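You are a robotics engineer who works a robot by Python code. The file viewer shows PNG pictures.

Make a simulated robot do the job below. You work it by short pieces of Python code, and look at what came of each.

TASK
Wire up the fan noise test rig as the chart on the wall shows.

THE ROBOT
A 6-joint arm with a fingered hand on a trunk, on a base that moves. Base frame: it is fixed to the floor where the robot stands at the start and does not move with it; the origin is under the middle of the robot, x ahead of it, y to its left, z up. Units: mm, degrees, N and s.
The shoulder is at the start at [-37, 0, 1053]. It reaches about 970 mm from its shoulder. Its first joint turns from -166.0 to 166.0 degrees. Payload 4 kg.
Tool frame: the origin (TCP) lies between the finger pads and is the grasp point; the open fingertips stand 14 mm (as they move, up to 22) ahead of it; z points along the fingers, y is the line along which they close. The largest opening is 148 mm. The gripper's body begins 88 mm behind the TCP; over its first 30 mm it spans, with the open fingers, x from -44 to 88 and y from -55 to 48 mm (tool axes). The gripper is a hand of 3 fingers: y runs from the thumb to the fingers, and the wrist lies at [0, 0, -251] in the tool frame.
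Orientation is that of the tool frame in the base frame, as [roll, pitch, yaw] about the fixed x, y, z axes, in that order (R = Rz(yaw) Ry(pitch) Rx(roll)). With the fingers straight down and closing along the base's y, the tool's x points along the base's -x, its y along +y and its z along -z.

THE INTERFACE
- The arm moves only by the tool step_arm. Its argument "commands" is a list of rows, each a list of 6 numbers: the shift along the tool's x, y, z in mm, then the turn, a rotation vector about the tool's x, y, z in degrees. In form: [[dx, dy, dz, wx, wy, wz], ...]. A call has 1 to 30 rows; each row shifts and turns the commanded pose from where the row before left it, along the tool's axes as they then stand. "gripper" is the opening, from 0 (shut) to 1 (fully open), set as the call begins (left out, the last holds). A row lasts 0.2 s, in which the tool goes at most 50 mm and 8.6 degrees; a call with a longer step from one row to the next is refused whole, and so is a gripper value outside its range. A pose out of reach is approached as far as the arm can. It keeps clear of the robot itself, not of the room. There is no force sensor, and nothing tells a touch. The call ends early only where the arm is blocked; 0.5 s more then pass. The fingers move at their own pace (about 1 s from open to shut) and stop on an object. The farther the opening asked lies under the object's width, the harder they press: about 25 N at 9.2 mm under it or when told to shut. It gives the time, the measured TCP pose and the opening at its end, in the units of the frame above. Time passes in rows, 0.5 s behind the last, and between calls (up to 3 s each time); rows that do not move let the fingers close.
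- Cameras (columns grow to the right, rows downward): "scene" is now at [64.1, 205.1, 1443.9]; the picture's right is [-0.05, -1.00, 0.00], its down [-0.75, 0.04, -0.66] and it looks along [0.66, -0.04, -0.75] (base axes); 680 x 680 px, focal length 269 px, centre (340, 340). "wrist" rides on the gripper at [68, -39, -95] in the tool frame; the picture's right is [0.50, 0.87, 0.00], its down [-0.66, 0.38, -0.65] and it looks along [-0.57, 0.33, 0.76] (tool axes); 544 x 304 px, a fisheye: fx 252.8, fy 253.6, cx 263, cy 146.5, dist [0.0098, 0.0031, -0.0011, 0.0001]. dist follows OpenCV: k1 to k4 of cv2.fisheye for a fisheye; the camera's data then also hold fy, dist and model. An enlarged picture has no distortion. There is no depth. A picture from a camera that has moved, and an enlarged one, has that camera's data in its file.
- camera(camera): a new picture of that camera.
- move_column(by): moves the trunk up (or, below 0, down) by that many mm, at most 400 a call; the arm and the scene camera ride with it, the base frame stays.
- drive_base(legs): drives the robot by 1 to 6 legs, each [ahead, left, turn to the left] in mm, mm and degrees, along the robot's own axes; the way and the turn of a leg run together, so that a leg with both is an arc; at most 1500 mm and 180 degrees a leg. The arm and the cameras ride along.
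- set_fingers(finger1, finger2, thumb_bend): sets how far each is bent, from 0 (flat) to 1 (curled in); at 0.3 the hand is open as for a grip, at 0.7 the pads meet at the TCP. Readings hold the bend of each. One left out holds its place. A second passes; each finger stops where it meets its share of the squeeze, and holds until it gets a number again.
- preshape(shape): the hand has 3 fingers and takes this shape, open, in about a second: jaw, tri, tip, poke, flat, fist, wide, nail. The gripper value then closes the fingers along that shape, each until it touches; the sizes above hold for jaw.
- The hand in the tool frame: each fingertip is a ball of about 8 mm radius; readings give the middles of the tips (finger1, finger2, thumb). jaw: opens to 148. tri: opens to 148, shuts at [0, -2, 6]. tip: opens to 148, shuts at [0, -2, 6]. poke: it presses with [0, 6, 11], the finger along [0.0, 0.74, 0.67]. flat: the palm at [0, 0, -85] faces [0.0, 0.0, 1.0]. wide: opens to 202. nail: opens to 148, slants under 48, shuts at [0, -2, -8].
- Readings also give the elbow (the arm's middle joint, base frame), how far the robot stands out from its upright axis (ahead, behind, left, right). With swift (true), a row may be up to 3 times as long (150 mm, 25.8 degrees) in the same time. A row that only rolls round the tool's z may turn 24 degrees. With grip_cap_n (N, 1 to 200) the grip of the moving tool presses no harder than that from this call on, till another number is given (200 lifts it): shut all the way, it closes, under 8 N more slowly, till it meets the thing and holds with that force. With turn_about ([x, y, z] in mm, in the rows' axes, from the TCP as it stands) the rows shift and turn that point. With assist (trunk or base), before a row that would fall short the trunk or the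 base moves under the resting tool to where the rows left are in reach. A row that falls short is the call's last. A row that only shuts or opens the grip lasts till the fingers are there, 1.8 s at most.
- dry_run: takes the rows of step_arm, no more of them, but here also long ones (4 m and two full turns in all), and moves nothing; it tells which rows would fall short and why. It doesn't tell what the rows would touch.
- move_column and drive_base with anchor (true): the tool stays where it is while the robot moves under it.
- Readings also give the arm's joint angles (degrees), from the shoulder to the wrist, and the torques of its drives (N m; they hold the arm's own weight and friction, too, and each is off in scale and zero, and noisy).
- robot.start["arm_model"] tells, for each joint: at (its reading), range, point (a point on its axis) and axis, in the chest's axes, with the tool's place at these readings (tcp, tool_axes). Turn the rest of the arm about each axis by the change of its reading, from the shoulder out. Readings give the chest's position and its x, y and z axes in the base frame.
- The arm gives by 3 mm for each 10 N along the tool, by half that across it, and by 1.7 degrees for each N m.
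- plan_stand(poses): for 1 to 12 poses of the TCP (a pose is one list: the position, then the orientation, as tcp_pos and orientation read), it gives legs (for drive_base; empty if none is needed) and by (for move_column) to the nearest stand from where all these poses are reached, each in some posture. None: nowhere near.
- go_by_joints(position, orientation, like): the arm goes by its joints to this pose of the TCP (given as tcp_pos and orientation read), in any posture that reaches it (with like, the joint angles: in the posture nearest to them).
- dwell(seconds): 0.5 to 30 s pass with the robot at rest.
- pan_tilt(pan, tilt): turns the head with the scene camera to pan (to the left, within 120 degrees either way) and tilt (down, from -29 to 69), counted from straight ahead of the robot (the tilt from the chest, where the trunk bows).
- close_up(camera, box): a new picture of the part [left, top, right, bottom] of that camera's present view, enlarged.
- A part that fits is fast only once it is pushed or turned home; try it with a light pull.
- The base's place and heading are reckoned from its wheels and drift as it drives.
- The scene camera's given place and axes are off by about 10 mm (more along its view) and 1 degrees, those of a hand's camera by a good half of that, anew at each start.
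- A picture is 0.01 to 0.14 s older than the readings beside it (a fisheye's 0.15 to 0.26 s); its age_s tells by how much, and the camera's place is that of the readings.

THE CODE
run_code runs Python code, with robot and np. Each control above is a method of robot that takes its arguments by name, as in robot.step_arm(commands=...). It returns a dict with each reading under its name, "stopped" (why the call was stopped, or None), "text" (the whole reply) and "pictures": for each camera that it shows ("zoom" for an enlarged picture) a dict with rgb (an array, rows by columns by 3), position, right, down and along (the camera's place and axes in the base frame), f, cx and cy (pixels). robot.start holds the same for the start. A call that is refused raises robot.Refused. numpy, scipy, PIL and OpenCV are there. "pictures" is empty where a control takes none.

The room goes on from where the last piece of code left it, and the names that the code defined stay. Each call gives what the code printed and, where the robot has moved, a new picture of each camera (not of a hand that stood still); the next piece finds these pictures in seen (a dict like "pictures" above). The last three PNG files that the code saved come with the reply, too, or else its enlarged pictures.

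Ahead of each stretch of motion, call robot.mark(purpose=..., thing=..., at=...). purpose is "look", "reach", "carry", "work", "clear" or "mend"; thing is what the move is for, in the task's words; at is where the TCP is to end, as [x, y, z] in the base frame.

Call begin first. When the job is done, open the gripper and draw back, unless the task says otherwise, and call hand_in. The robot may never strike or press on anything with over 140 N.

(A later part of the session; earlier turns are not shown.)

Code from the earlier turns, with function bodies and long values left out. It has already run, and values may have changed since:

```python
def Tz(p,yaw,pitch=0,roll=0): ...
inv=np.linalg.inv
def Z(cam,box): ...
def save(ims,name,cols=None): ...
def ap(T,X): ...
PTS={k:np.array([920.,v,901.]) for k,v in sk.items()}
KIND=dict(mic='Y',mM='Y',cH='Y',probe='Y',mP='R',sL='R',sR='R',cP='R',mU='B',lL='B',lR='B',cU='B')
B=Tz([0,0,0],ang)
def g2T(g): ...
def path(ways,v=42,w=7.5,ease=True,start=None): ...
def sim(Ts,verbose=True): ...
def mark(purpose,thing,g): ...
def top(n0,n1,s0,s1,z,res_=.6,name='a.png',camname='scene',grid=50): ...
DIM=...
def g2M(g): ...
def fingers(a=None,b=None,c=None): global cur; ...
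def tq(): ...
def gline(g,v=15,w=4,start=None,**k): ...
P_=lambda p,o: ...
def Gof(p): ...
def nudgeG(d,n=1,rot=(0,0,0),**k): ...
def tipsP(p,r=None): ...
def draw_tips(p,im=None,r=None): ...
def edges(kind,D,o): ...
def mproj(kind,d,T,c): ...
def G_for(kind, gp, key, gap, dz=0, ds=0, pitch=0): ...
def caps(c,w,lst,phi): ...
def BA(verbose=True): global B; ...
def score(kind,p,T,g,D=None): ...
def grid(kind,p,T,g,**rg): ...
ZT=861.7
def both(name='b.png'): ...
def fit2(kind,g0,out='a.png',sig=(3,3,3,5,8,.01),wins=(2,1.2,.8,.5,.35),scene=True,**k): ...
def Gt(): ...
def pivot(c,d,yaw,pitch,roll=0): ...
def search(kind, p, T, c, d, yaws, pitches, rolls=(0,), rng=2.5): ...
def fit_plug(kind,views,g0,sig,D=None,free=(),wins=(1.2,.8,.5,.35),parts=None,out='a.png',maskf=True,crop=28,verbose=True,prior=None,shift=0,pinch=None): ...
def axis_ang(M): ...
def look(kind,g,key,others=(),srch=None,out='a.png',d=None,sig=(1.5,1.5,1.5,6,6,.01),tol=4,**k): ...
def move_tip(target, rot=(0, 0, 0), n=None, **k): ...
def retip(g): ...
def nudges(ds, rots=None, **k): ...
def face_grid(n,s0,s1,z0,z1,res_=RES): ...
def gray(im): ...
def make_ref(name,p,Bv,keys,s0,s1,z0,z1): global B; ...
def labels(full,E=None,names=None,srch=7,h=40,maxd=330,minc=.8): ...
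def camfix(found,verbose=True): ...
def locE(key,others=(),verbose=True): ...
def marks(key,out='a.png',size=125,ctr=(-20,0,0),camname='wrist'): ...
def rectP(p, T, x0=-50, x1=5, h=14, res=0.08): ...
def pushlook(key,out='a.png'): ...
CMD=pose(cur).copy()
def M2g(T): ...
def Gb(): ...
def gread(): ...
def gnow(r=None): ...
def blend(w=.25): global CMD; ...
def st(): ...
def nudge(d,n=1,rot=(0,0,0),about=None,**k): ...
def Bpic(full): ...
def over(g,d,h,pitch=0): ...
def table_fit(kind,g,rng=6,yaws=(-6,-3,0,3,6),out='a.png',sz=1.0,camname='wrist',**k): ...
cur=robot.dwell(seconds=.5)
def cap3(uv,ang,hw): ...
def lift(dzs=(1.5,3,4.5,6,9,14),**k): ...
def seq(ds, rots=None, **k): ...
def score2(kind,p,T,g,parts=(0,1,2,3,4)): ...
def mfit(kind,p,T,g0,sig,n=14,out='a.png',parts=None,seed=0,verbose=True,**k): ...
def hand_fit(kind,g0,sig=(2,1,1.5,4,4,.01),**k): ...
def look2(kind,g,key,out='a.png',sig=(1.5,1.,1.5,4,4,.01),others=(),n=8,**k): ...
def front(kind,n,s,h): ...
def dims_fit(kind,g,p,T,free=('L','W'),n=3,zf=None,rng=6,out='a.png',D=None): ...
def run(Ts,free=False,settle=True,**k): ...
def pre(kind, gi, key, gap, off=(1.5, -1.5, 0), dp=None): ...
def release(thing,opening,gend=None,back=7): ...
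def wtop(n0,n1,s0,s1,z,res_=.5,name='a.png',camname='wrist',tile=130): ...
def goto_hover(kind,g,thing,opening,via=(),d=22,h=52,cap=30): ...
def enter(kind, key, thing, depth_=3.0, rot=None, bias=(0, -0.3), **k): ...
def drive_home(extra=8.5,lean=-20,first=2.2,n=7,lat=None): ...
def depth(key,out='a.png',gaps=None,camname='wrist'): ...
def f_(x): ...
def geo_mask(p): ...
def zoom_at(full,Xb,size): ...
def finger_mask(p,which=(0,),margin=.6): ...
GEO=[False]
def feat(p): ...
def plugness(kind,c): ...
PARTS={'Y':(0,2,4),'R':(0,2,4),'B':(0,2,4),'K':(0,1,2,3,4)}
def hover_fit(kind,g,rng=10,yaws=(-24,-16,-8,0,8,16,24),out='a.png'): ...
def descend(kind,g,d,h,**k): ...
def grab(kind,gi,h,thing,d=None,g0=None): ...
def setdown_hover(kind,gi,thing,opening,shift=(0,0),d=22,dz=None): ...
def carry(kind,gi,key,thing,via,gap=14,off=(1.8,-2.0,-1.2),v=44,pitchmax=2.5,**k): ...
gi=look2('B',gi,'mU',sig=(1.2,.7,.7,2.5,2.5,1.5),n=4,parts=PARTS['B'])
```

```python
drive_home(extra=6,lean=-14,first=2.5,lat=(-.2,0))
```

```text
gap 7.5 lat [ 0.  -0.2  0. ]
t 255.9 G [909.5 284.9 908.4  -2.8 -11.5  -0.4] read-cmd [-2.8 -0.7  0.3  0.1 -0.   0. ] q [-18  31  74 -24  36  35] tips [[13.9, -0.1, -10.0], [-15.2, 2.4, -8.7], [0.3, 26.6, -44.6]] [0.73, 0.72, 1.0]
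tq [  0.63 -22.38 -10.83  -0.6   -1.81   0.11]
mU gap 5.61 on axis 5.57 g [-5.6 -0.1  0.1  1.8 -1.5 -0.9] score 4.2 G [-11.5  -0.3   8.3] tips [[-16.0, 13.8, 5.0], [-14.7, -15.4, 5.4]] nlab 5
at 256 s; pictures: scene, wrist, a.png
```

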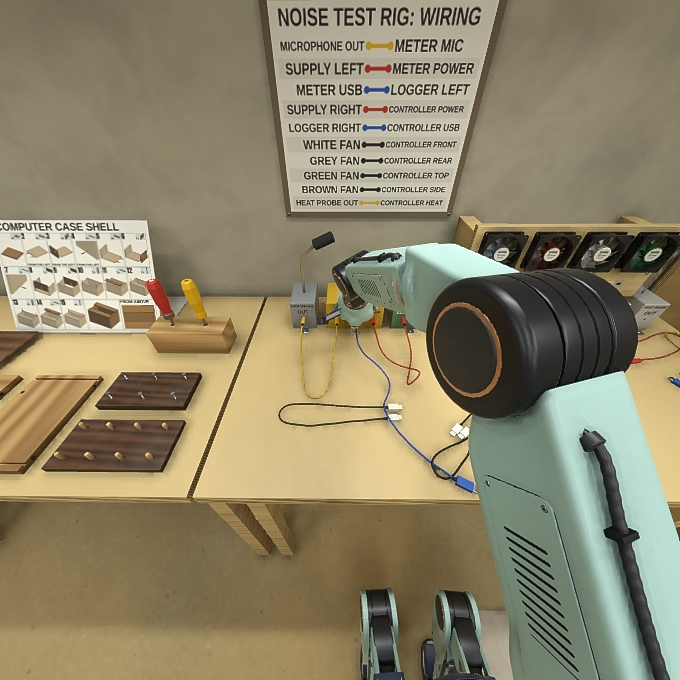

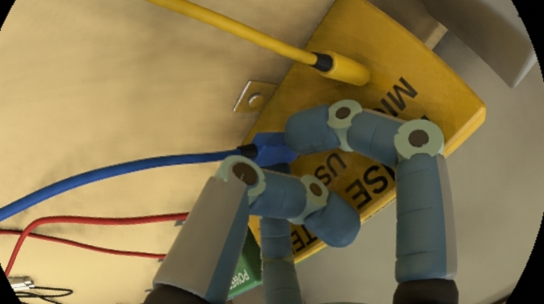

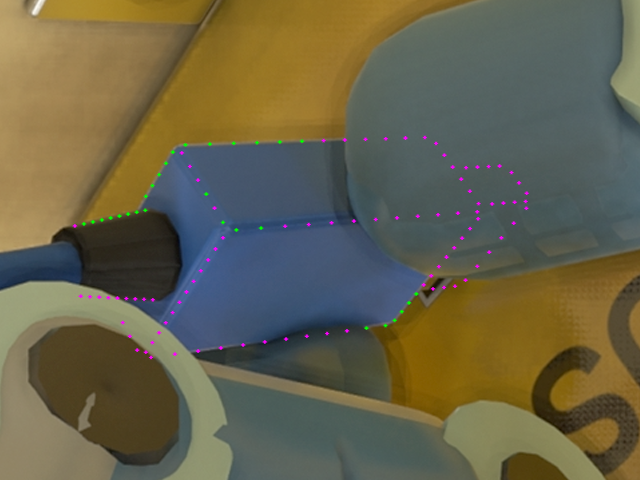

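```python
tp=ap(inv(Gt()),np.array(cur['fingertips']))[:2].mean(0)
nudge([0,0,-.5],n=2,rot=(0,-7,0),about=tp,grip_cap_n=55);tq()
depth('mU',out='b.png')
fingers(.97,None,.97);tq()
depth('mU')
```

```text
t 256.8 G [909.1 284.9 908.4  -2.9 -18.5  -0.1] read-cmd [-1.2 -0.7  0.6  0.  -0.2 -0. ] q [-19  29  81 -38  27  49] tips [[14.4, -0.9, -10.3], [-15.2, 2.4, -8.7], [-0.4, 27.7, -39.6]] [0.74, 0.72, 1.0]
tq [ -1.37 -22.63 -10.03  -0.62  -1.7    0.06]
mU gap 4.1 on axis 4.58 g [-4.1 -0.6  0.1  4.3 -1.7 -1.5] score 3.7 G [-10.   -0.7   8.6] tips [[-14.8, 13.9, 4.4], [-12.8, -15.8, 5.4]] nlab 4
t 257.9 G [909.1 284.9 908.4  -2.9 -18.5  -0.1] read-cmd [-2.  -0.1  3.3  0.  -0.3 -0. ] q [-19  28  81 -38  27  50] tips [[13.1, -1.5, -5.3], [-14.1, 0.7, -2.6], [-0.3, 27.3, -40.7]] [0.72, 0.71, 1.0]
tips in G [[-5.4, 13.1, -7.0], [-2.4, -14.1, -8.8], [9.5, -0.3, 36.1]]
tq [ -0.51 -20.02  -8.55  -0.42  -1.1    0.06]
mU gap 5.54 on axis 5.53 g [-5.5 -0.1  0.2  1.4 -0.8 -0.7] score 2.7 G [-11.7   0.   10.9] tips [[-13.8, 13.2, 2.5], [-11.9, -14.1, 1.9]] nlab 3
at 258 s; pictures: scene, wrist, b.png, a.png
```

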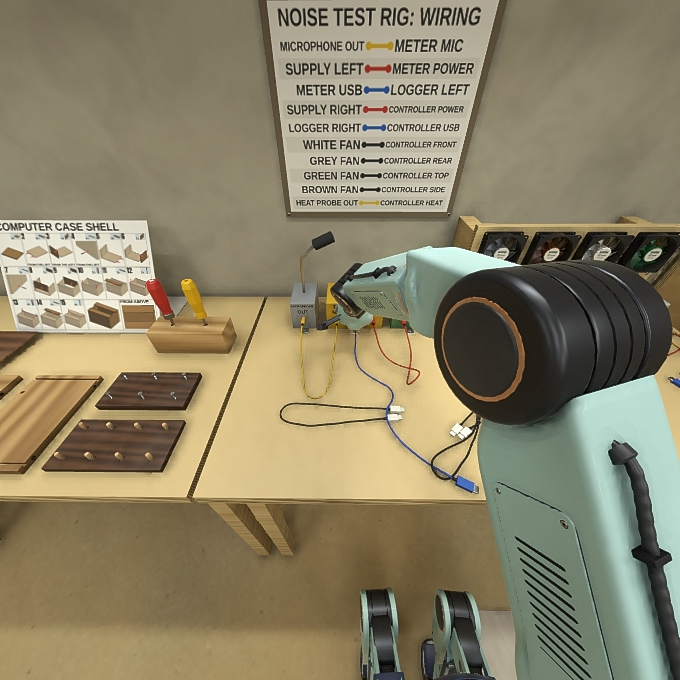

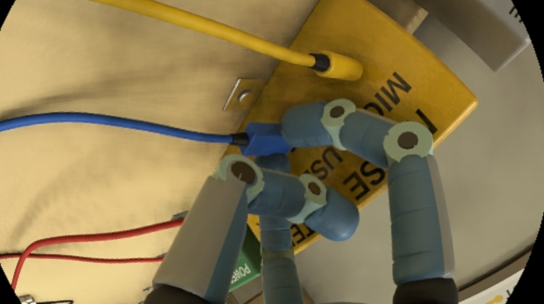

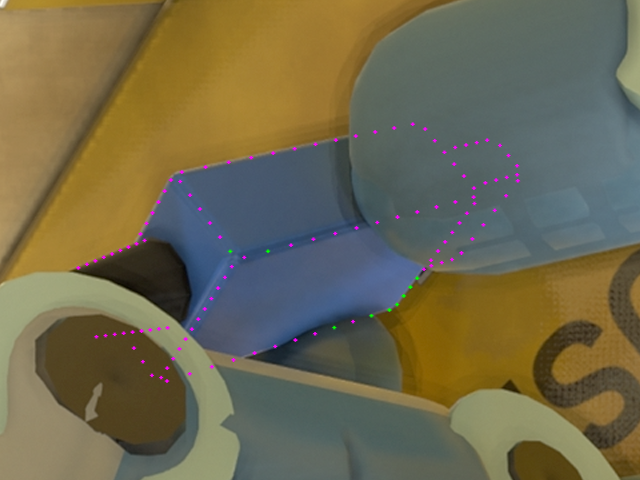

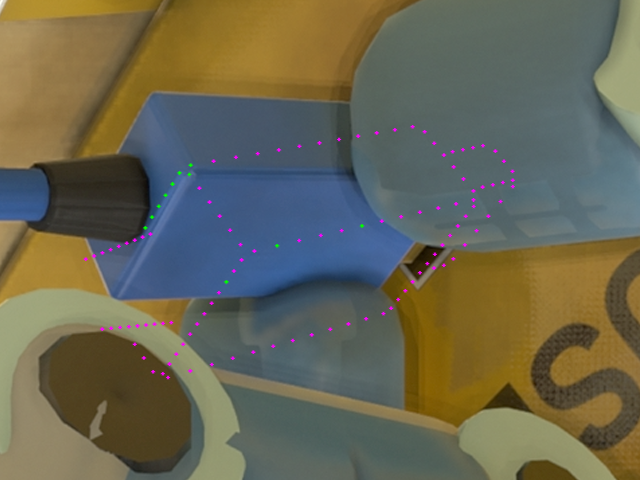

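```python
def sock_fit(key,g0,sig,n=14,out='a.png'):
    kind=KIND[key];full,E,fd=locE(key,verbose=True);T=B@inv(E)@Tz(PTS[key],0);p=zoom_at(full,ap(T,[-18,0,-2]),115)
    g=mfit(kind,p,T,g0,sig,n=n,parts=PARTS[kind],out=out);tips=ap(inv(T)@p['Tt'],np.array(cur['fingertips']))
    print('pin end',ap(g2M(g),[DIM[kind]['Lp'],0,0]).round(1),'tips',tips[:2].round(1).tolist(),'in plug',ap(inv(g2M(g)),tips[:2]).round(1).tolist());return g
g=sock_fit('mU',[-5,0,-1.5,1,-16,0],(1.5,.7,1,3,5,3))
```

```text
camfix [] + 3 [ 3.17 -0.63 -0.53  0.05  0.01 -0.09] sd [0.66 0.29 0.44] res [0.6 0.7] out 0
B g [ -4.28   0.08  -1.77   3.45 -13.95  -0.44] score 5.46 sd [0.34 0.29 0.18 0.32 0.25 0.56]
pin end [4.7 0.6 0.5] tips [[-13.8, 13.3, 2.5], [-11.8, -14.0, 1.9]] in plug [[-7.4, 13.8, 6.3], [-7.3, -13.7, 5.5]]
at 258 s; pictures: a.png
```

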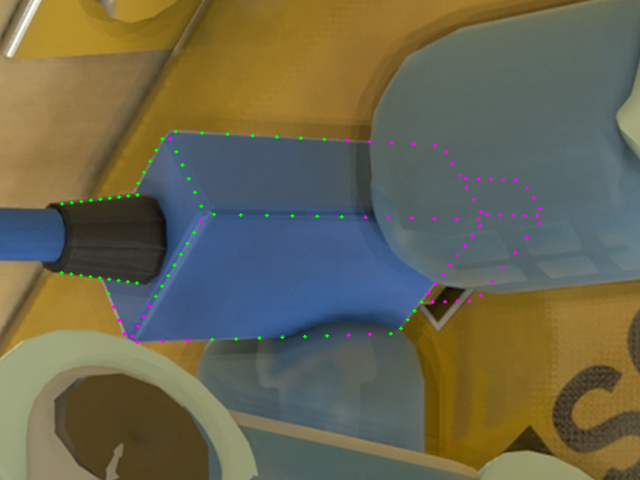

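```python
nudge([1.5,0,7],n=4);tq()
g=sock_fit('mU',[-4,0,-.5,2,-5,0],(1.5,.7,1,3,5,3))
```

```text
t 259.2 G [910.6 284.9 915.4  -2.9 -18.5  -0.1] read-cmd [-3.4  0.8 -1.8  0.2 -0.2 -0.2] q [-19  28  80 -37  28  48] tips [[13.5, -2.4, -4.0], [-13.8, 0.6, -3.2], [0.0, 26.9, -41.1]] [0.72, 0.71, 1.0]
tq [  0.   -22.31 -10.6   -0.6   -1.51   0.14]
camfix [] + 3 [ 3.45 -2.09 -0.59  0.13  0.   -0.02] sd [0.68 0.42 0.44] res [1.  1.7] out 0
B g [-4.05  0.2  -0.24  0.87 -5.47  0.71] score 4.9 sd [0.4  0.32 0.2  0.38 0.26 0.56]
pin end [5.2 0.3 0.6] tips [[-12.0, 13.5, 3.9], [-10.5, -13.8, 5.3]] in plug [[-7.3, 13.5, 4.7], [-6.1, -13.9, 6.3]]
at 259 s; pictures: scene, wrist, a.png
```

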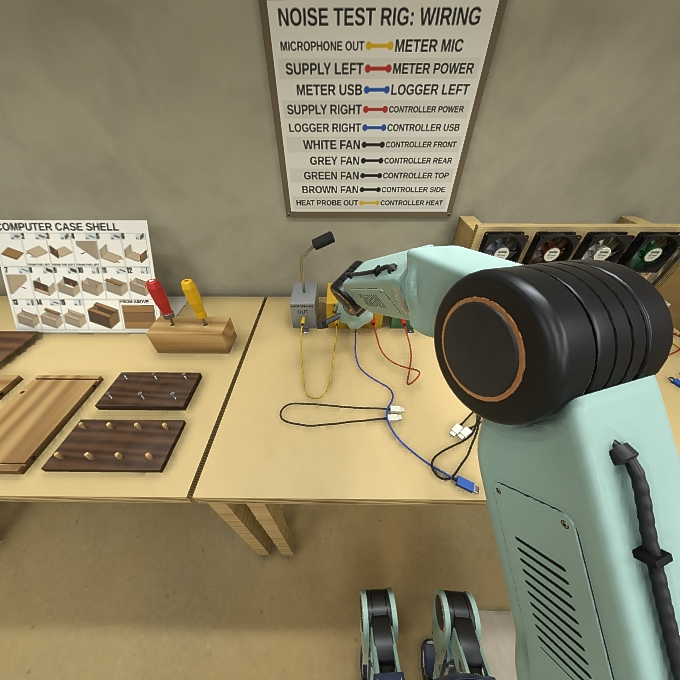

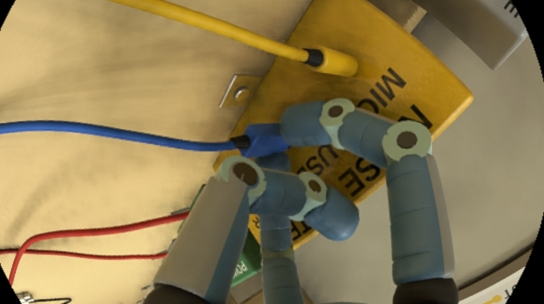

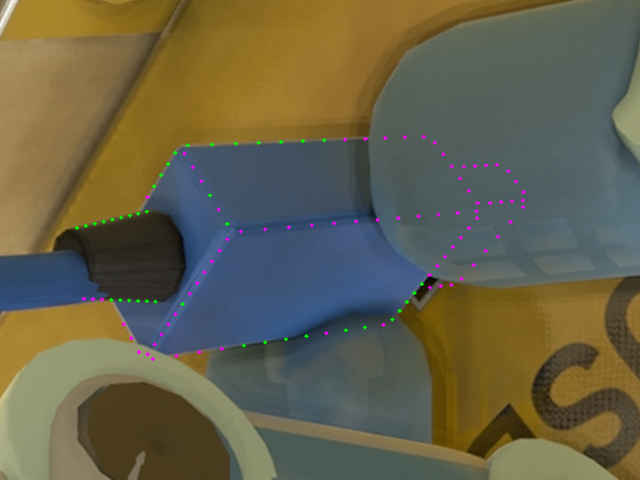

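```python
offv=np.array([1.5,-1.3,0]);S=PTS['mU']-offv
gend=np.r_[S+[-46,0,24],0,0,0];mark('work','blue plug into METER USB',gend+[22,0,-10,0,0,0])
nudge([-6,0,-1],settle=False,grip_cap_n=50);g=gnow()
run([CMD,g2T(g+[-9,0,15,0,2,0]),g2T(np.r_[S+[-38,0,30],-1,-9,0]),g2T(np.r_[S+[-44,0,27],0,-3,0]),g2T(gend)],gripper=.12,settle=False)
fingers(.63,1.0,.63)
g=sock_fit('mU',[-4,0,-.8,1,-8,0],(1.5,.7,1,3,5,3))
```

```text
t 259.9 G [904.6 284.9 914.4  -2.9 -18.5  -0.1] read-cmd [ 1.   0.2  2.9 -0.  -0.3 -0.1] q [-19  28  82 -38  27  49] tips [[13.3, -0.2, -2.2], [-12.4, 1.8, 0.2], [0.2, 27.8, -39.6]] [0.71, 0.7, 1.0]
t 261.2 G [872.5 284.4 924.8   0.    0.   -0. ] read-cmd [-0.  -0.9  0.8  0.3 -0.2 -0.2] q [-17  30  69 -12  51  22] tips [[15.6, 8.0, -7.7], [-14.5, 8.4, -6.7], [0.1, -15.3, -8.9]] [0.7, 0.7, 0.59]
t 262.5 G [872.5 284.4 924.8   0.    0.   -0. ] read-cmd [ 0.3 -0.9  0.6  0.3 -0.2 -0.2] q [-17  30  69 -12  51  22] tips [[15.7, 9.2, 4.1], [-17.0, 10.2, 5.3], [0.1, 27.3, -38.3]] [0.65, 0.64, 1.0]
tips in G [[7.8, 15.7, -12.2], [9.2, -17.0, -12.9], [10.3, 0.1, 33.9]]
camfix [] + 22 [ 3.25 -1.11  0.78 -0.04  0.06 -0.31] sd [0.32 0.2  0.43] res [0.3 1.2] out 0
B g [-2.58 -0.07 -0.78  0.6  -6.37 -1.52] score 4.51 sd [0.87 0.58 0.69 1.4  2.38 2.71]
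pin end [6.7 0.  0.2] tips [[-37.5, 14.5, 12.4], [-36.1, -18.3, 11.8]] in plug [[-33.1, 14.4, 17.3], [-32.1, -18.3, 15.7]]
at 262 s; pictures: scene, wrist, a.png
```

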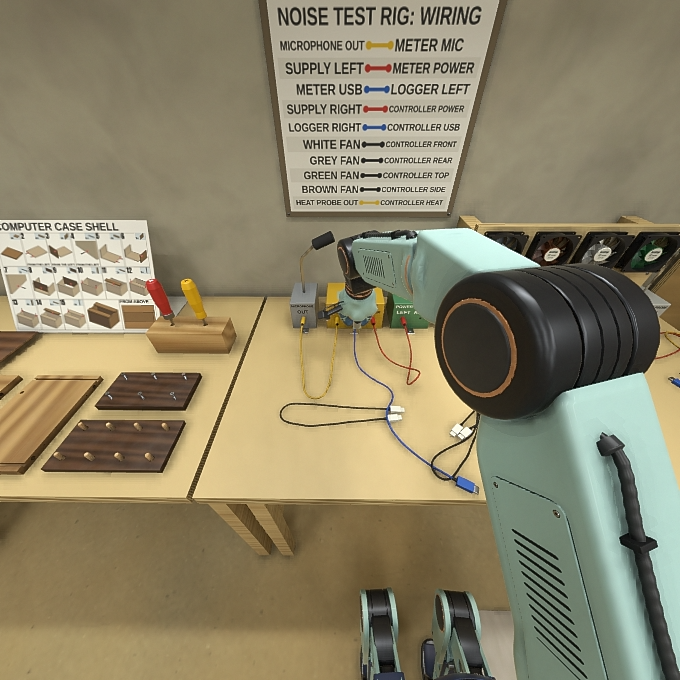

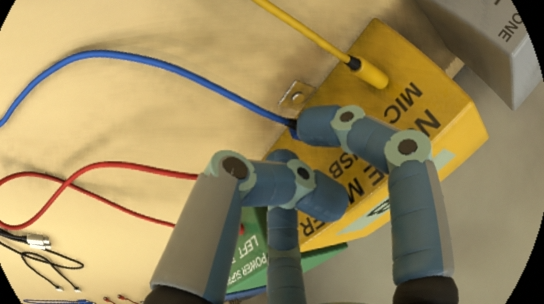

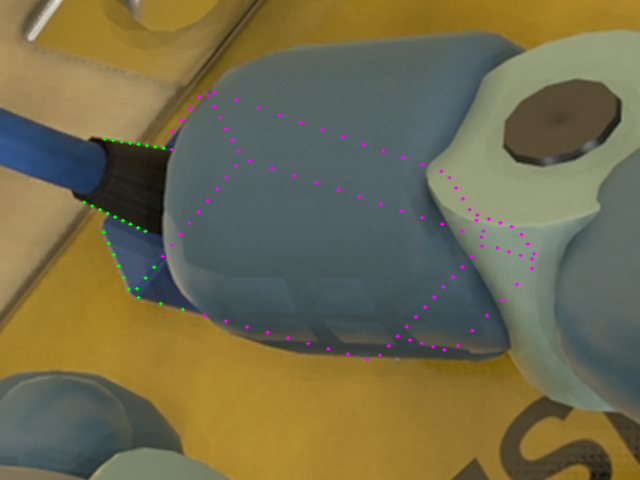

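```python
nudge([1.8,1.2,-14.5],n=2,settle=False)
fingers(.78,None,.78);tq()
i0=pushlook('mU',out='b.png')
seq([[3,0,.3],[3,0,.8],[3,0,.9],[3,0,.6]]);tq()
i1=pushlook('mU',out=None);save([i0,i1],'a.png',cols=1)
```

```text
t 263.3 G [874.3 285.6 910.3   0.    0.    0. ] read-cmd [-0.3  0.5 -0.1  0.3 -0.2 -0.2] q [-17  31  70 -12  49  22] tips [[17.4, 9.5, 4.5], [-17.9, 10.3, 6.2], [0.1, 27.3, -38.3]] [0.63, 0.63, 1.0]
t 264.4 G [874.3 285.6 910.3   0.    0.    0. ] read-cmd [ 1.9 -1.1  0.6  0.3 -0.3 -0.2] q [-17  31  70 -12  49  22] tips [[8.1, 2.1, 1.4], [-8.2, 3.1, 1.2], [-0.7, 27.7, -39.8]] [0.71, 0.71, 1.0]
tips in G [[0.2, 8.1, -12.0], [1.1, -8.2, -11.5], [10.2, -0.7, 35.4]]
tq [ -2.15 -21.02  -5.43   0.36   0.85   0.07]
tips [[-41.1, 7.8, -2.2], [-40.3, -8.5, -1.6]] G [-41.47  -0.21   9.86] 19
t 265.9 G [886.3 285.6 912.9   0.    0.   -0. ] read-cmd [-1.3  0.4 -0.7  0.3  0.  -0.2] q [-17  32  66 -12  51  22] tips [[7.8, -3.3, -1.1], [-8.0, -2.8, -1.4], [-0.7, 27.7, -39.8]] [0.73, 0.73, 1.0]
tq [ -0.35 -23.06  -9.3   -0.43  -1.55   0.06]
tips [[-39.7, 8.7, -0.5], [-39.3, -7.1, 0.1]] G [-34.     0.99  11.16] 16
at 266 s; pictures: scene, wrist, b.png, a.png
```

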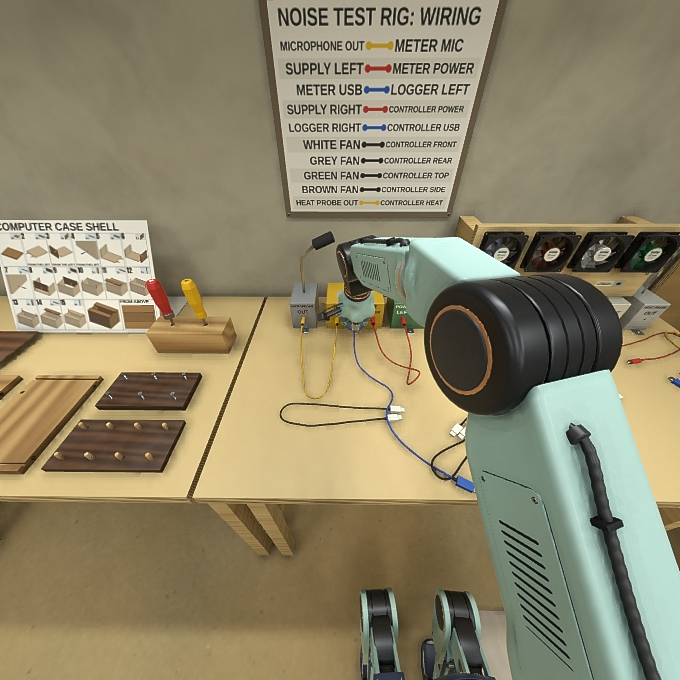

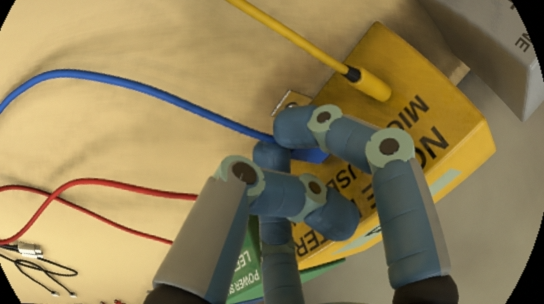

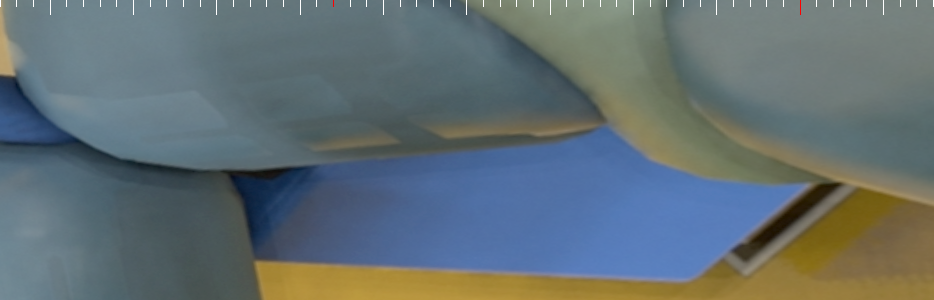

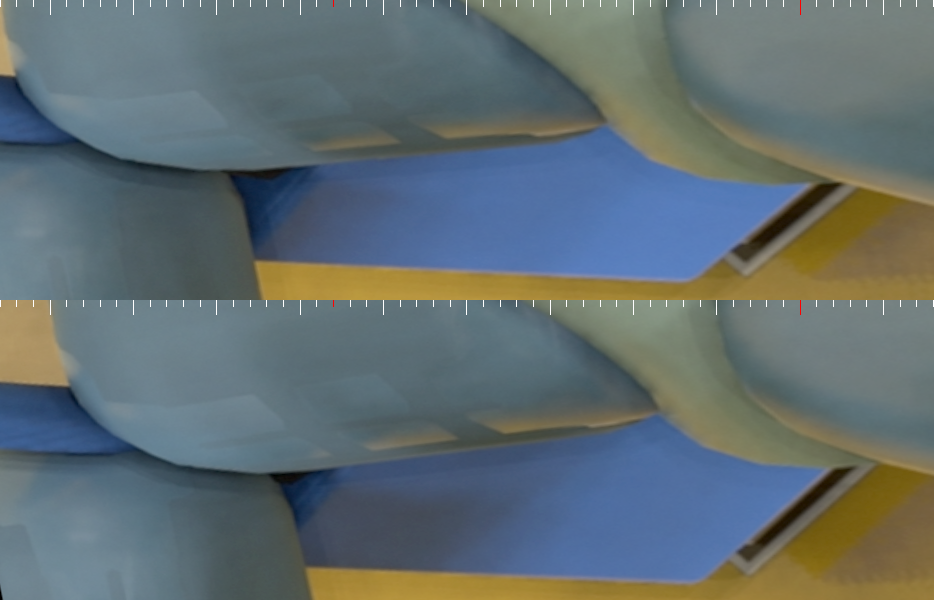

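```python
nudge([13,-.5,0],n=5,rot=(0,-6,0),about=[-6,0,-12]);tq()
i2=pushlook('mU',out=None);save([i1,i2],'a.png',cols=1)
```

```text
t 267.2 G [898.  285.1 913.5   0.   -6.   -0. ] read-cmd [-5.5  1.4  0.8  0.1  0.3 -0.2] q [-17  31  70 -15  43  25] tips [[7.2, -8.8, -3.2], [-7.8, -7.6, -3.4], [0.1, 29.4, -37.8]] [0.74, 0.74, 1.0]
tq [  1.41 -23.77 -12.67  -0.98  -3.55   0.05]
tips [[-36.5, 7.2, 0.3], [-35.5, -7.8, 1.0]] G [-26.1    0.04  12.86] 9
at 267 s; pictures: scene, wrist, a.png
```

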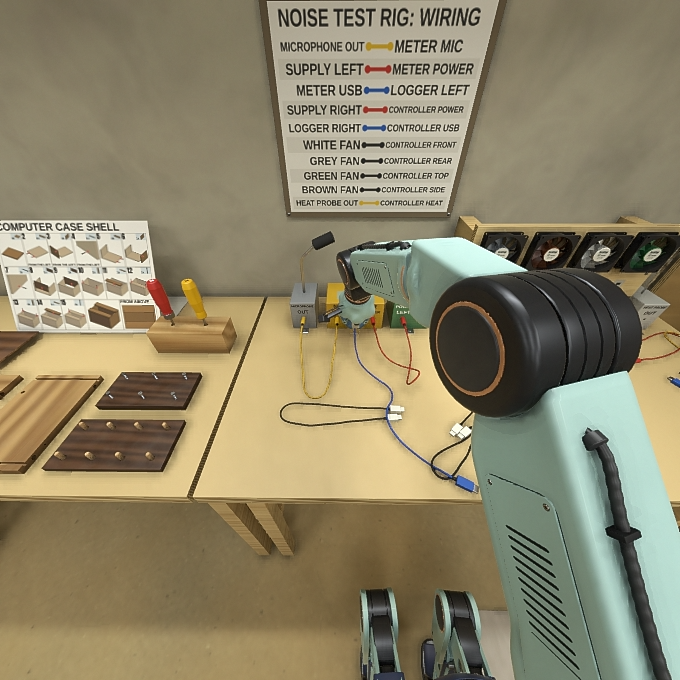

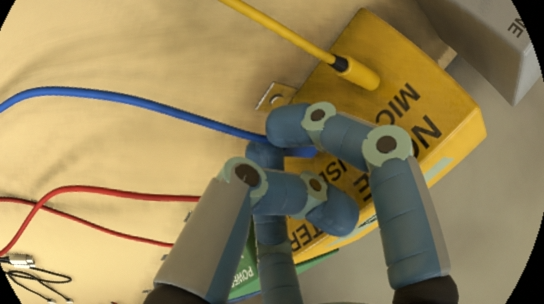

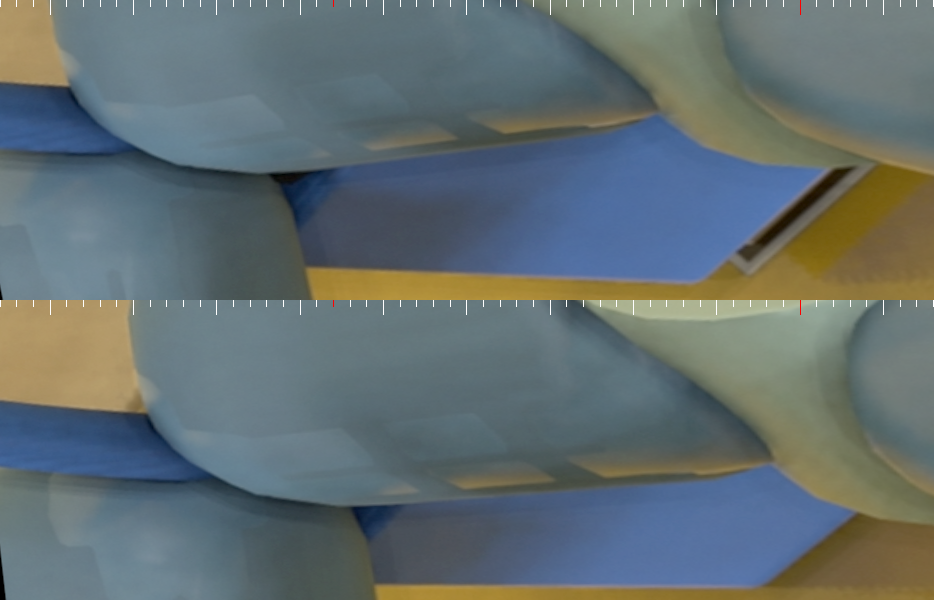

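```python
def leave_push(thing,opening,back=24,gend=None):
    g=gnow();gend=np.r_[g[:3]+[-52,0,54],0,0,0] if gend is None else np.array(gend,float);mark('clear',thing,gend)
    run([CMD,g2T(g+[-back*.6,0,.3,0,0,0]),g2T(g+[-back,0,1.5,0,0,0])],settle=False,grip_cap_n=30);g=gnow()
    run([CMD,g2T(g+[-5,0,18,0,1,0])]+path([gend],start=g+[-5,0,18,0,1,0],v=26,w=8,ease=False)[1:],gripper=opening,free=True)
leave_push('blue plug in METER USB',.155)
depth('mU',out='b.png')
top(460,800,-120,330,ZT+4,0.45,'a.png')
```

```text
t 268.1 G [874.  285.1 915.    0.   -6.   -0. ] read-cmd [ 4.2 -0.1 -0.   0.2 -0.3 -0.1] q [-18  28  76 -17  40  27] tips [[7.7, 1.4, 1.2], [-7.7, 1.9, 1.1], [-0.2, 28.5, -37.9]] [0.72, 0.72, 1.0]
t 269.3 G [846.2 285.1 967.3   0.   -0.    0. ] read-cmd [ 0.7  0.1 -0.8  0.1 -0.1  0.1] q [-18  24  73 -12  54  23] tips [[17.2, 9.7, -8.2], [-16.8, 9.7, -8.1], [0.3, -19.0, -7.3]] [0.69, 0.69, 0.58]
mU gap 1.5 on axis 1.59 g [-1.5 -0.  -0.1  0.  -4.   0. ] score 2.9 G [-72.3   0.7  66.4] tips [[-68.1, 17.9, 66.0], [-68.2, -16.1, 65.9]] nlab 36
px->n=800-0.45*y, s=330-0.45*x
at 269 s; pictures: scene, wrist, b.png, a.png
```

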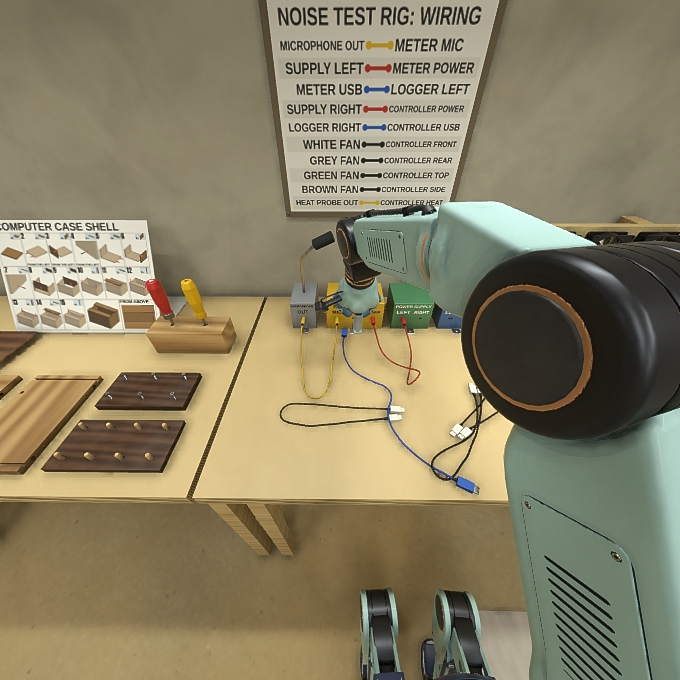

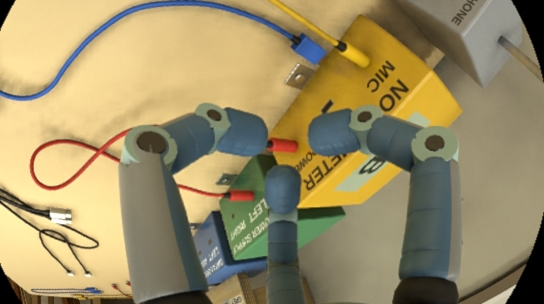

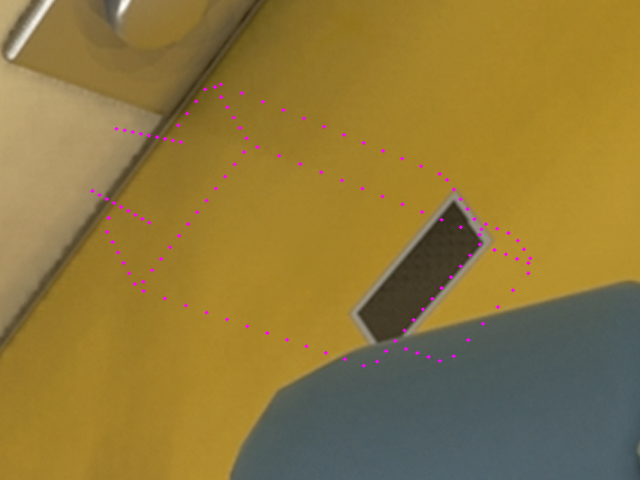

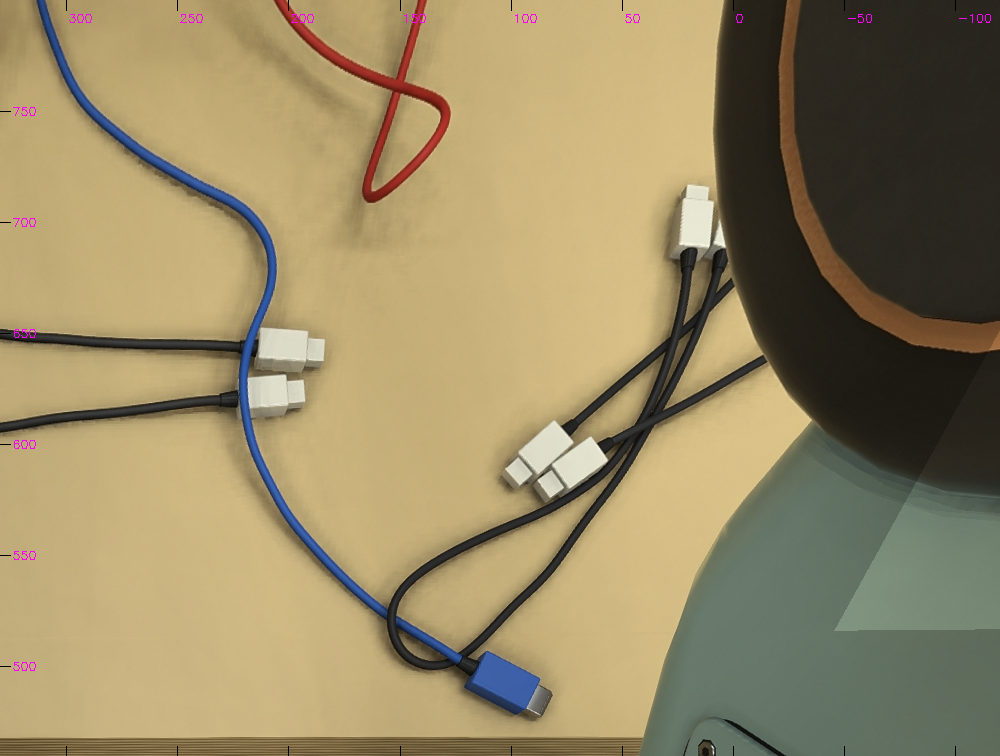

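```python
wtop(640,940,180,400,ZT+3,.3,'a.png',tile=110)
GEO[0]=True;g=table_fit('B',[912,305,ZT+4.45,-5],rng=12,yaws=(-24,-16,-8,0,8,16),out='b.png',parts=(0,2,4))
```

```text
px->n=940-0.3*y, s=400-0.3*x
B g [908.12 311.28 865.31  -6.99   0.     0.  ] sd [0.3  0.11 0.37 0.14 0.01 0.01] n 71 med 0.34 {} 
in G [  61.86   26.05 -101.98   -7.02    0.02   -0.03]
at 269 s; pictures: a.png, b.png
```

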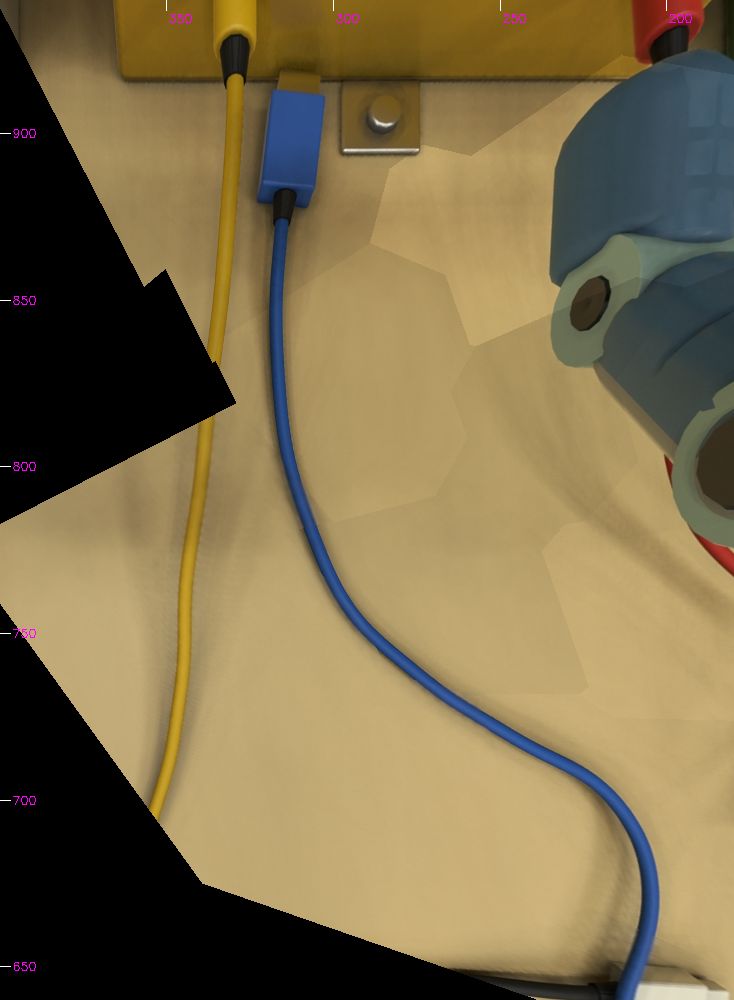

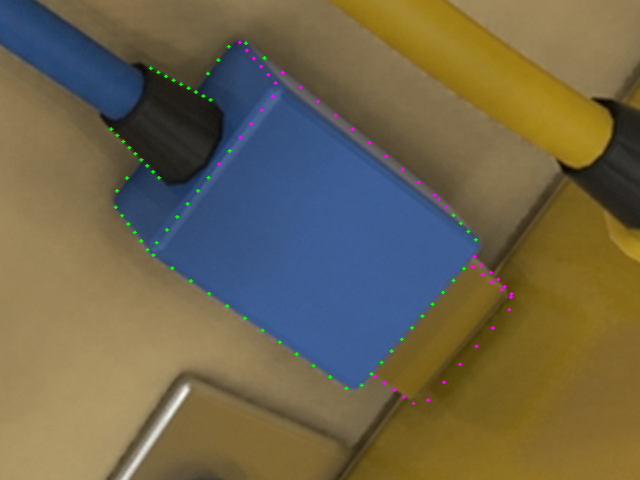

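```python
gp=np.array([788,290,884.0,0,0,0]);ge=gp+[-74,-54,0,0,0,0]
mark('mend','first plug of the blue cable, dragged out by its cable',ge)
run(path([gp+[6,0,18,0,0,0],gp+[0,0,4,0,0,0]],v=26),free=True,settle=False);tq()
nudge([0,0,-4],n=2);tq()
gline(gnow()+[-74,-54,0,0,0,0],v=14);tq()
wtop(640,940,180,400,ZT+3,.35,'a.png',tile=110)
```

```text
t 270.8 G [788.4 290.  888.2   0.   -0.    0. ] read-cmd [ 1.1 -0.1  0.7  0.1 -0.2  0.1] q [-20  20  93 -17  38  31] tips [[17.2, 9.7, -8.2], [-16.8, 9.7, -8.1], [0.3, -19.0, -7.3]] [0.69, 0.69, 0.58]
tq [ -0.91 -17.98  -7.34   0.01  -0.22   0.01]
t 271.5 G [788.4 290.  884.2   0.   -0.    0. ] read-cmd [ 0.9 -0.6  0.4  0.1 -0.1  0.1] q [-20  20  93 -17  37  31] tips [[17.2, 9.7, -8.2], [-16.8, 9.7, -8.1], [0.3, -19.0, -7.3]] [0.69, 0.69, 0.58]
tq [ -0.97 -18.27  -6.85  -0.09  -0.37   0.1 ]
t 273.5 G [714.4 236.  884.2   0.   -0.    0. ] read-cmd [ 2.2 -0.9  0.6  0.1 -0.1  0.1] q [-17   9 112 -18  29  30] tips [[17.2, 9.7, -8.2], [-16.8, 9.7, -8.1], [0.3, -19.0, -7.3]] [0.69, 0.69, 0.58]
tq [ -1.07 -15.07  -6.57  -0.14  -0.22   0.09]
px->n=940-0.35*y, s=400-0.35*x
at 273 s; pictures: scene, wrist, a.png
```

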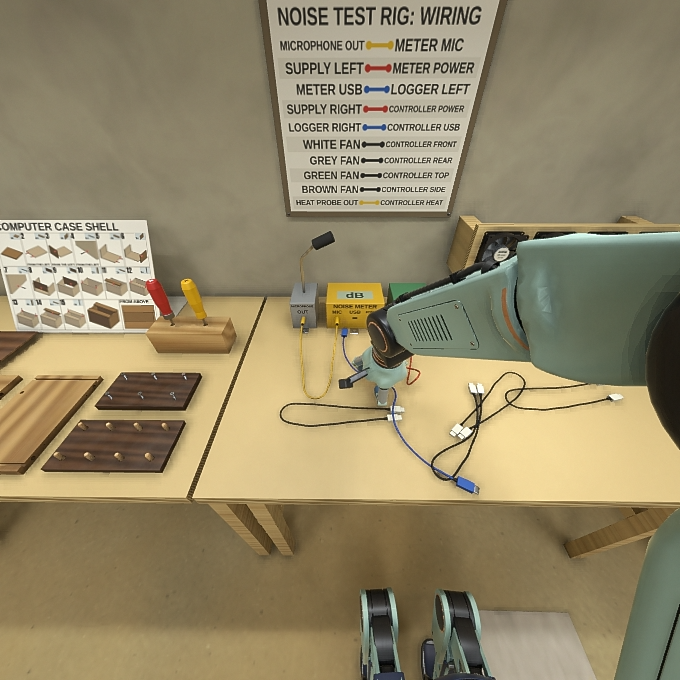

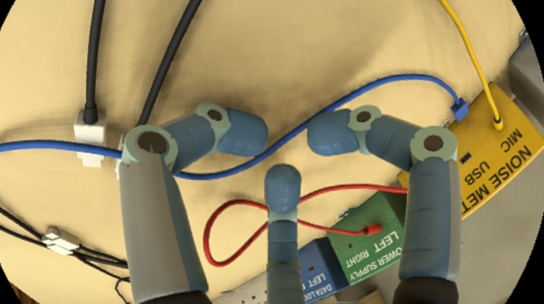

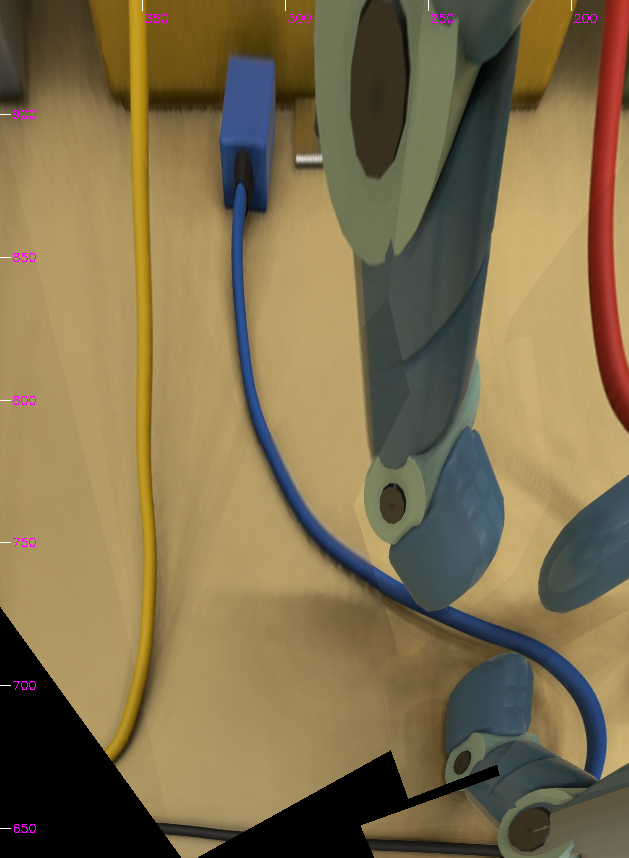

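```python
gp=np.array([778,290,885.0,0,0,0])
run(path([[745,262,893,0],gp+[-3,-2,5,0,0,0],gp],v=24),free=True);tq()
nudge([0,0,-3.6],n=2);tq()
tw=Z('wrist',[170,70,290,190]);save(tw,'a.png')
```

```text
t 274.9 G [777.8 289.6 885.4   0.    0.    0. ] read-cmd [-0.7 -1.3  1.3  0.   0.1  0.1] q [-21  19  96 -18  37  32] tips [[17.2, 9.7, -8.2], [-16.8, 9.7, -8.1], [0.3, -19.0, -7.3]] [0.69, 0.69, 0.58]
tq [ -0.67 -18.4   -6.6   -0.11  -0.35   0.06]
t 275.7 G [777.8 289.6 881.8   0.    0.    0. ] read-cmd [-0.3  0.7 -0.7  0.   0.1  0.1] q [-21  19  96 -18  36  33] tips [[17.2, 9.7, -8.2], [-16.8, 9.7, -8.1], [0.3, -19.0, -7.3]] [0.69, 0.69, 0.58]
tq [ -0.81 -17.97  -6.5   -0.01  -0.27   0.02]
at 276 s; pictures: scene, wrist, a.png
```

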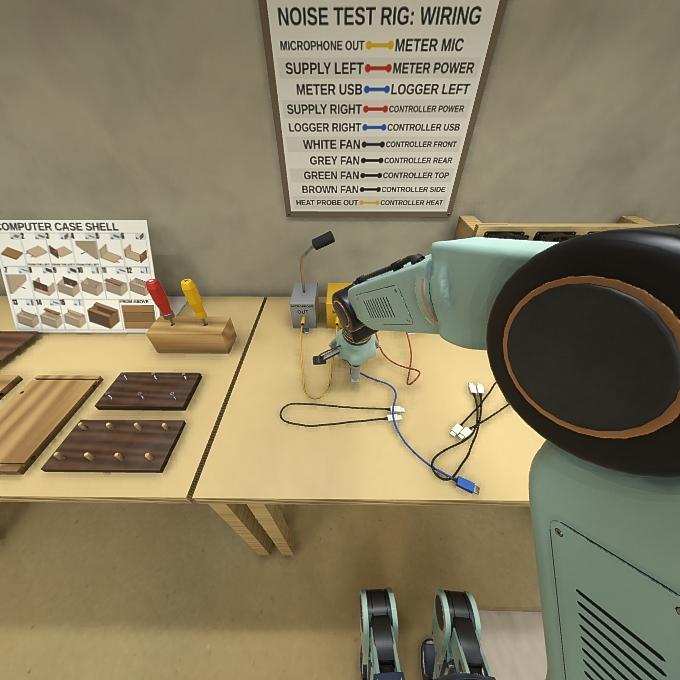

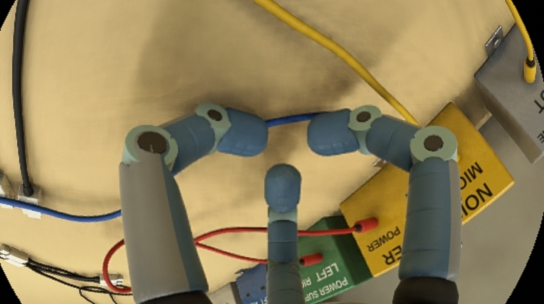

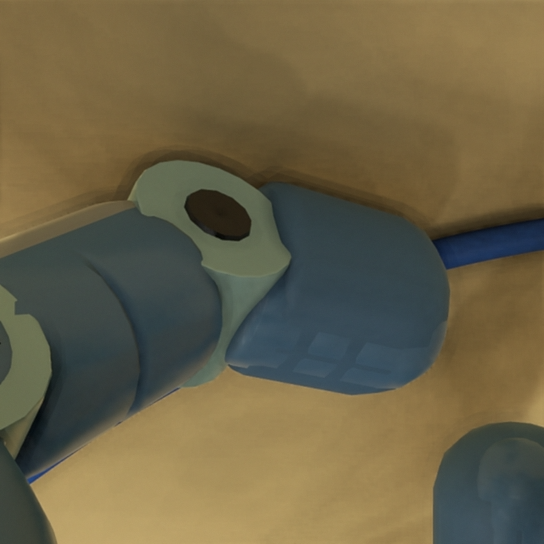

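```python
nudge([0,0,-1.6],settle=False);tq()
gline(gnow()+[-72,-52,0,0,0,0],v=14);tq()
wtop(640,940,180,400,ZT+3,.35,'a.png',tile=110)
```

```text
t 276.0 G [777.8 289.6 880.2   0.    0.    0. ] read-cmd [-0.6  0.8  0.6  0.   0.1  0.1] q [-21  19  96 -18  36  32] tips [[17.2, 9.7, -8.2], [-16.8, 9.7, -8.1], [0.3, -19.0, -7.3]] [0.69, 0.69, 0.58]
tq [ -0.97 -16.72  -6.66   0.01  -0.14   0.04]
t 278.3 G [705.8 237.6 880.2   0.    0.    0. ] read-cmd [-0.1  1.   0.9  0.   0.2  0.1] q [-18   8 113 -19  29  31] tips [[17.2, 9.7, -8.2], [-16.8, 9.7, -8.1], [0.4, -19.9, -7.9]] [0.69, 0.69, 0.57]
tq [ -0.52 -13.48  -5.25   0.1   -0.07   0.02]
px->n=940-0.35*y, s=400-0.35*x
at 278 s; pictures: scene, wrist, a.png
```

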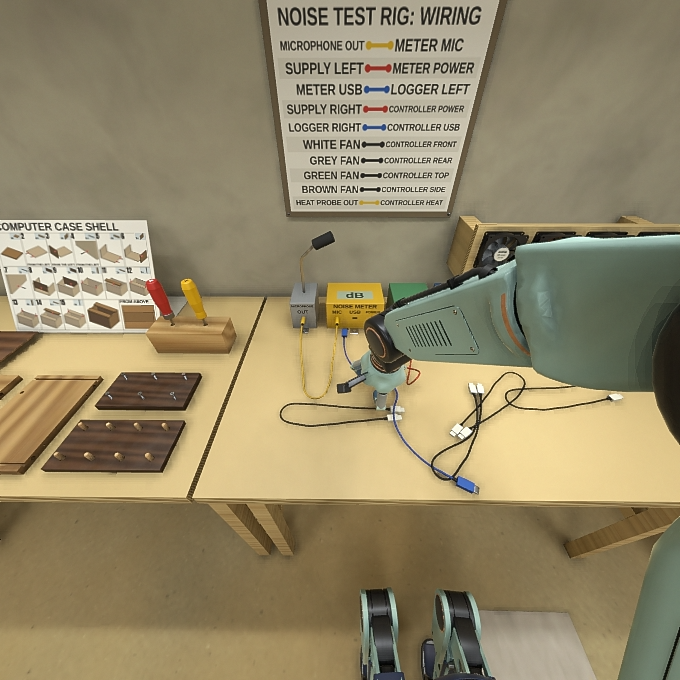

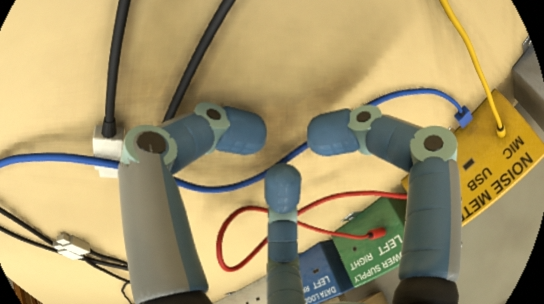

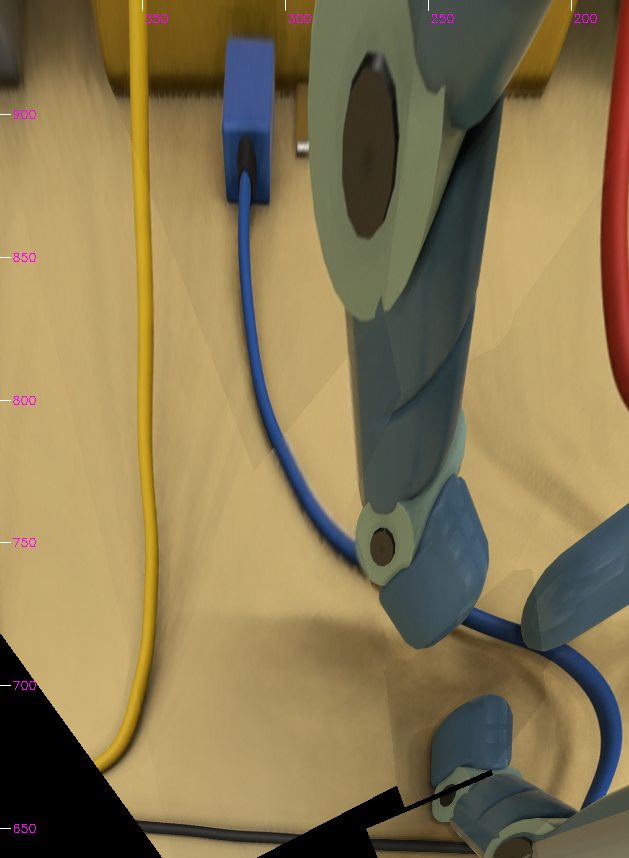

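```python
c0=np.array([776,306.5]);yw=-68;f_=np.array([np.cos(np.radians(yw)),np.sin(np.radians(yw))]);gp=np.r_[c0+39*f_,882.0,yw,0,0]
Ts=path([[725,245,900,-15],[775,265,900,-55],gp+[0,0,8,0,0,0],gp],v=24,w=8);ok,Q=sim(Ts)
mark('mend','first plug of the blue cable, dragged out by its cable',gp+[-76,-28,0,0,0,0])
run(Ts);tq()
nudge([-14,-5,0],n=2);tq()
wtop(700,940,230,400,ZT+3,.35,'a.png',camname='scene',tile=113)
```

```text
sim ok True n 10 end [-24.  32.  73. -27.  67. 103.   0.] min [-25.   8.  73. -29.  29.  32.   0.] max [-17.  32. 114. -19.  68. 103.   0.] min|J6| 29.0 maxstep [ 2.  4.  6.  3.  5. 11.]
t 280.7 G [790.6 270.3 882.  -68.    0.    0. ] read-cmd [ 0.4  1.2  0.5 -0.   0.  -0. ] q [-24  32  73 -27  67 103] tips [[17.2, 9.7, -8.2], [-16.8, 9.7, -8.1], [0.4, -19.9, -7.9]] [0.69, 0.69, 0.58]
tq [ -1.13 -20.69  -6.81  -0.22   0.06   0.07]
t 281.7 G [776.6 265.3 882.  -68.    0.    0. ] read-cmd [ 0.3  0.6 -1.6  0.1  0.  -0. ] q [-24  30  78 -28  65 104] tips [[17.2, 9.7, -8.2], [-16.8, 9.7, -8.1], [0.1, -19.1, -8.7]] [0.69, 0.69, 0.57]
tq [ -1.44 -20.18  -7.17  -0.21   0.1    0.01]
px->n=940-0.35*y, s=400-0.35*x
at 282 s; pictures: scene, wrist, a.png
```

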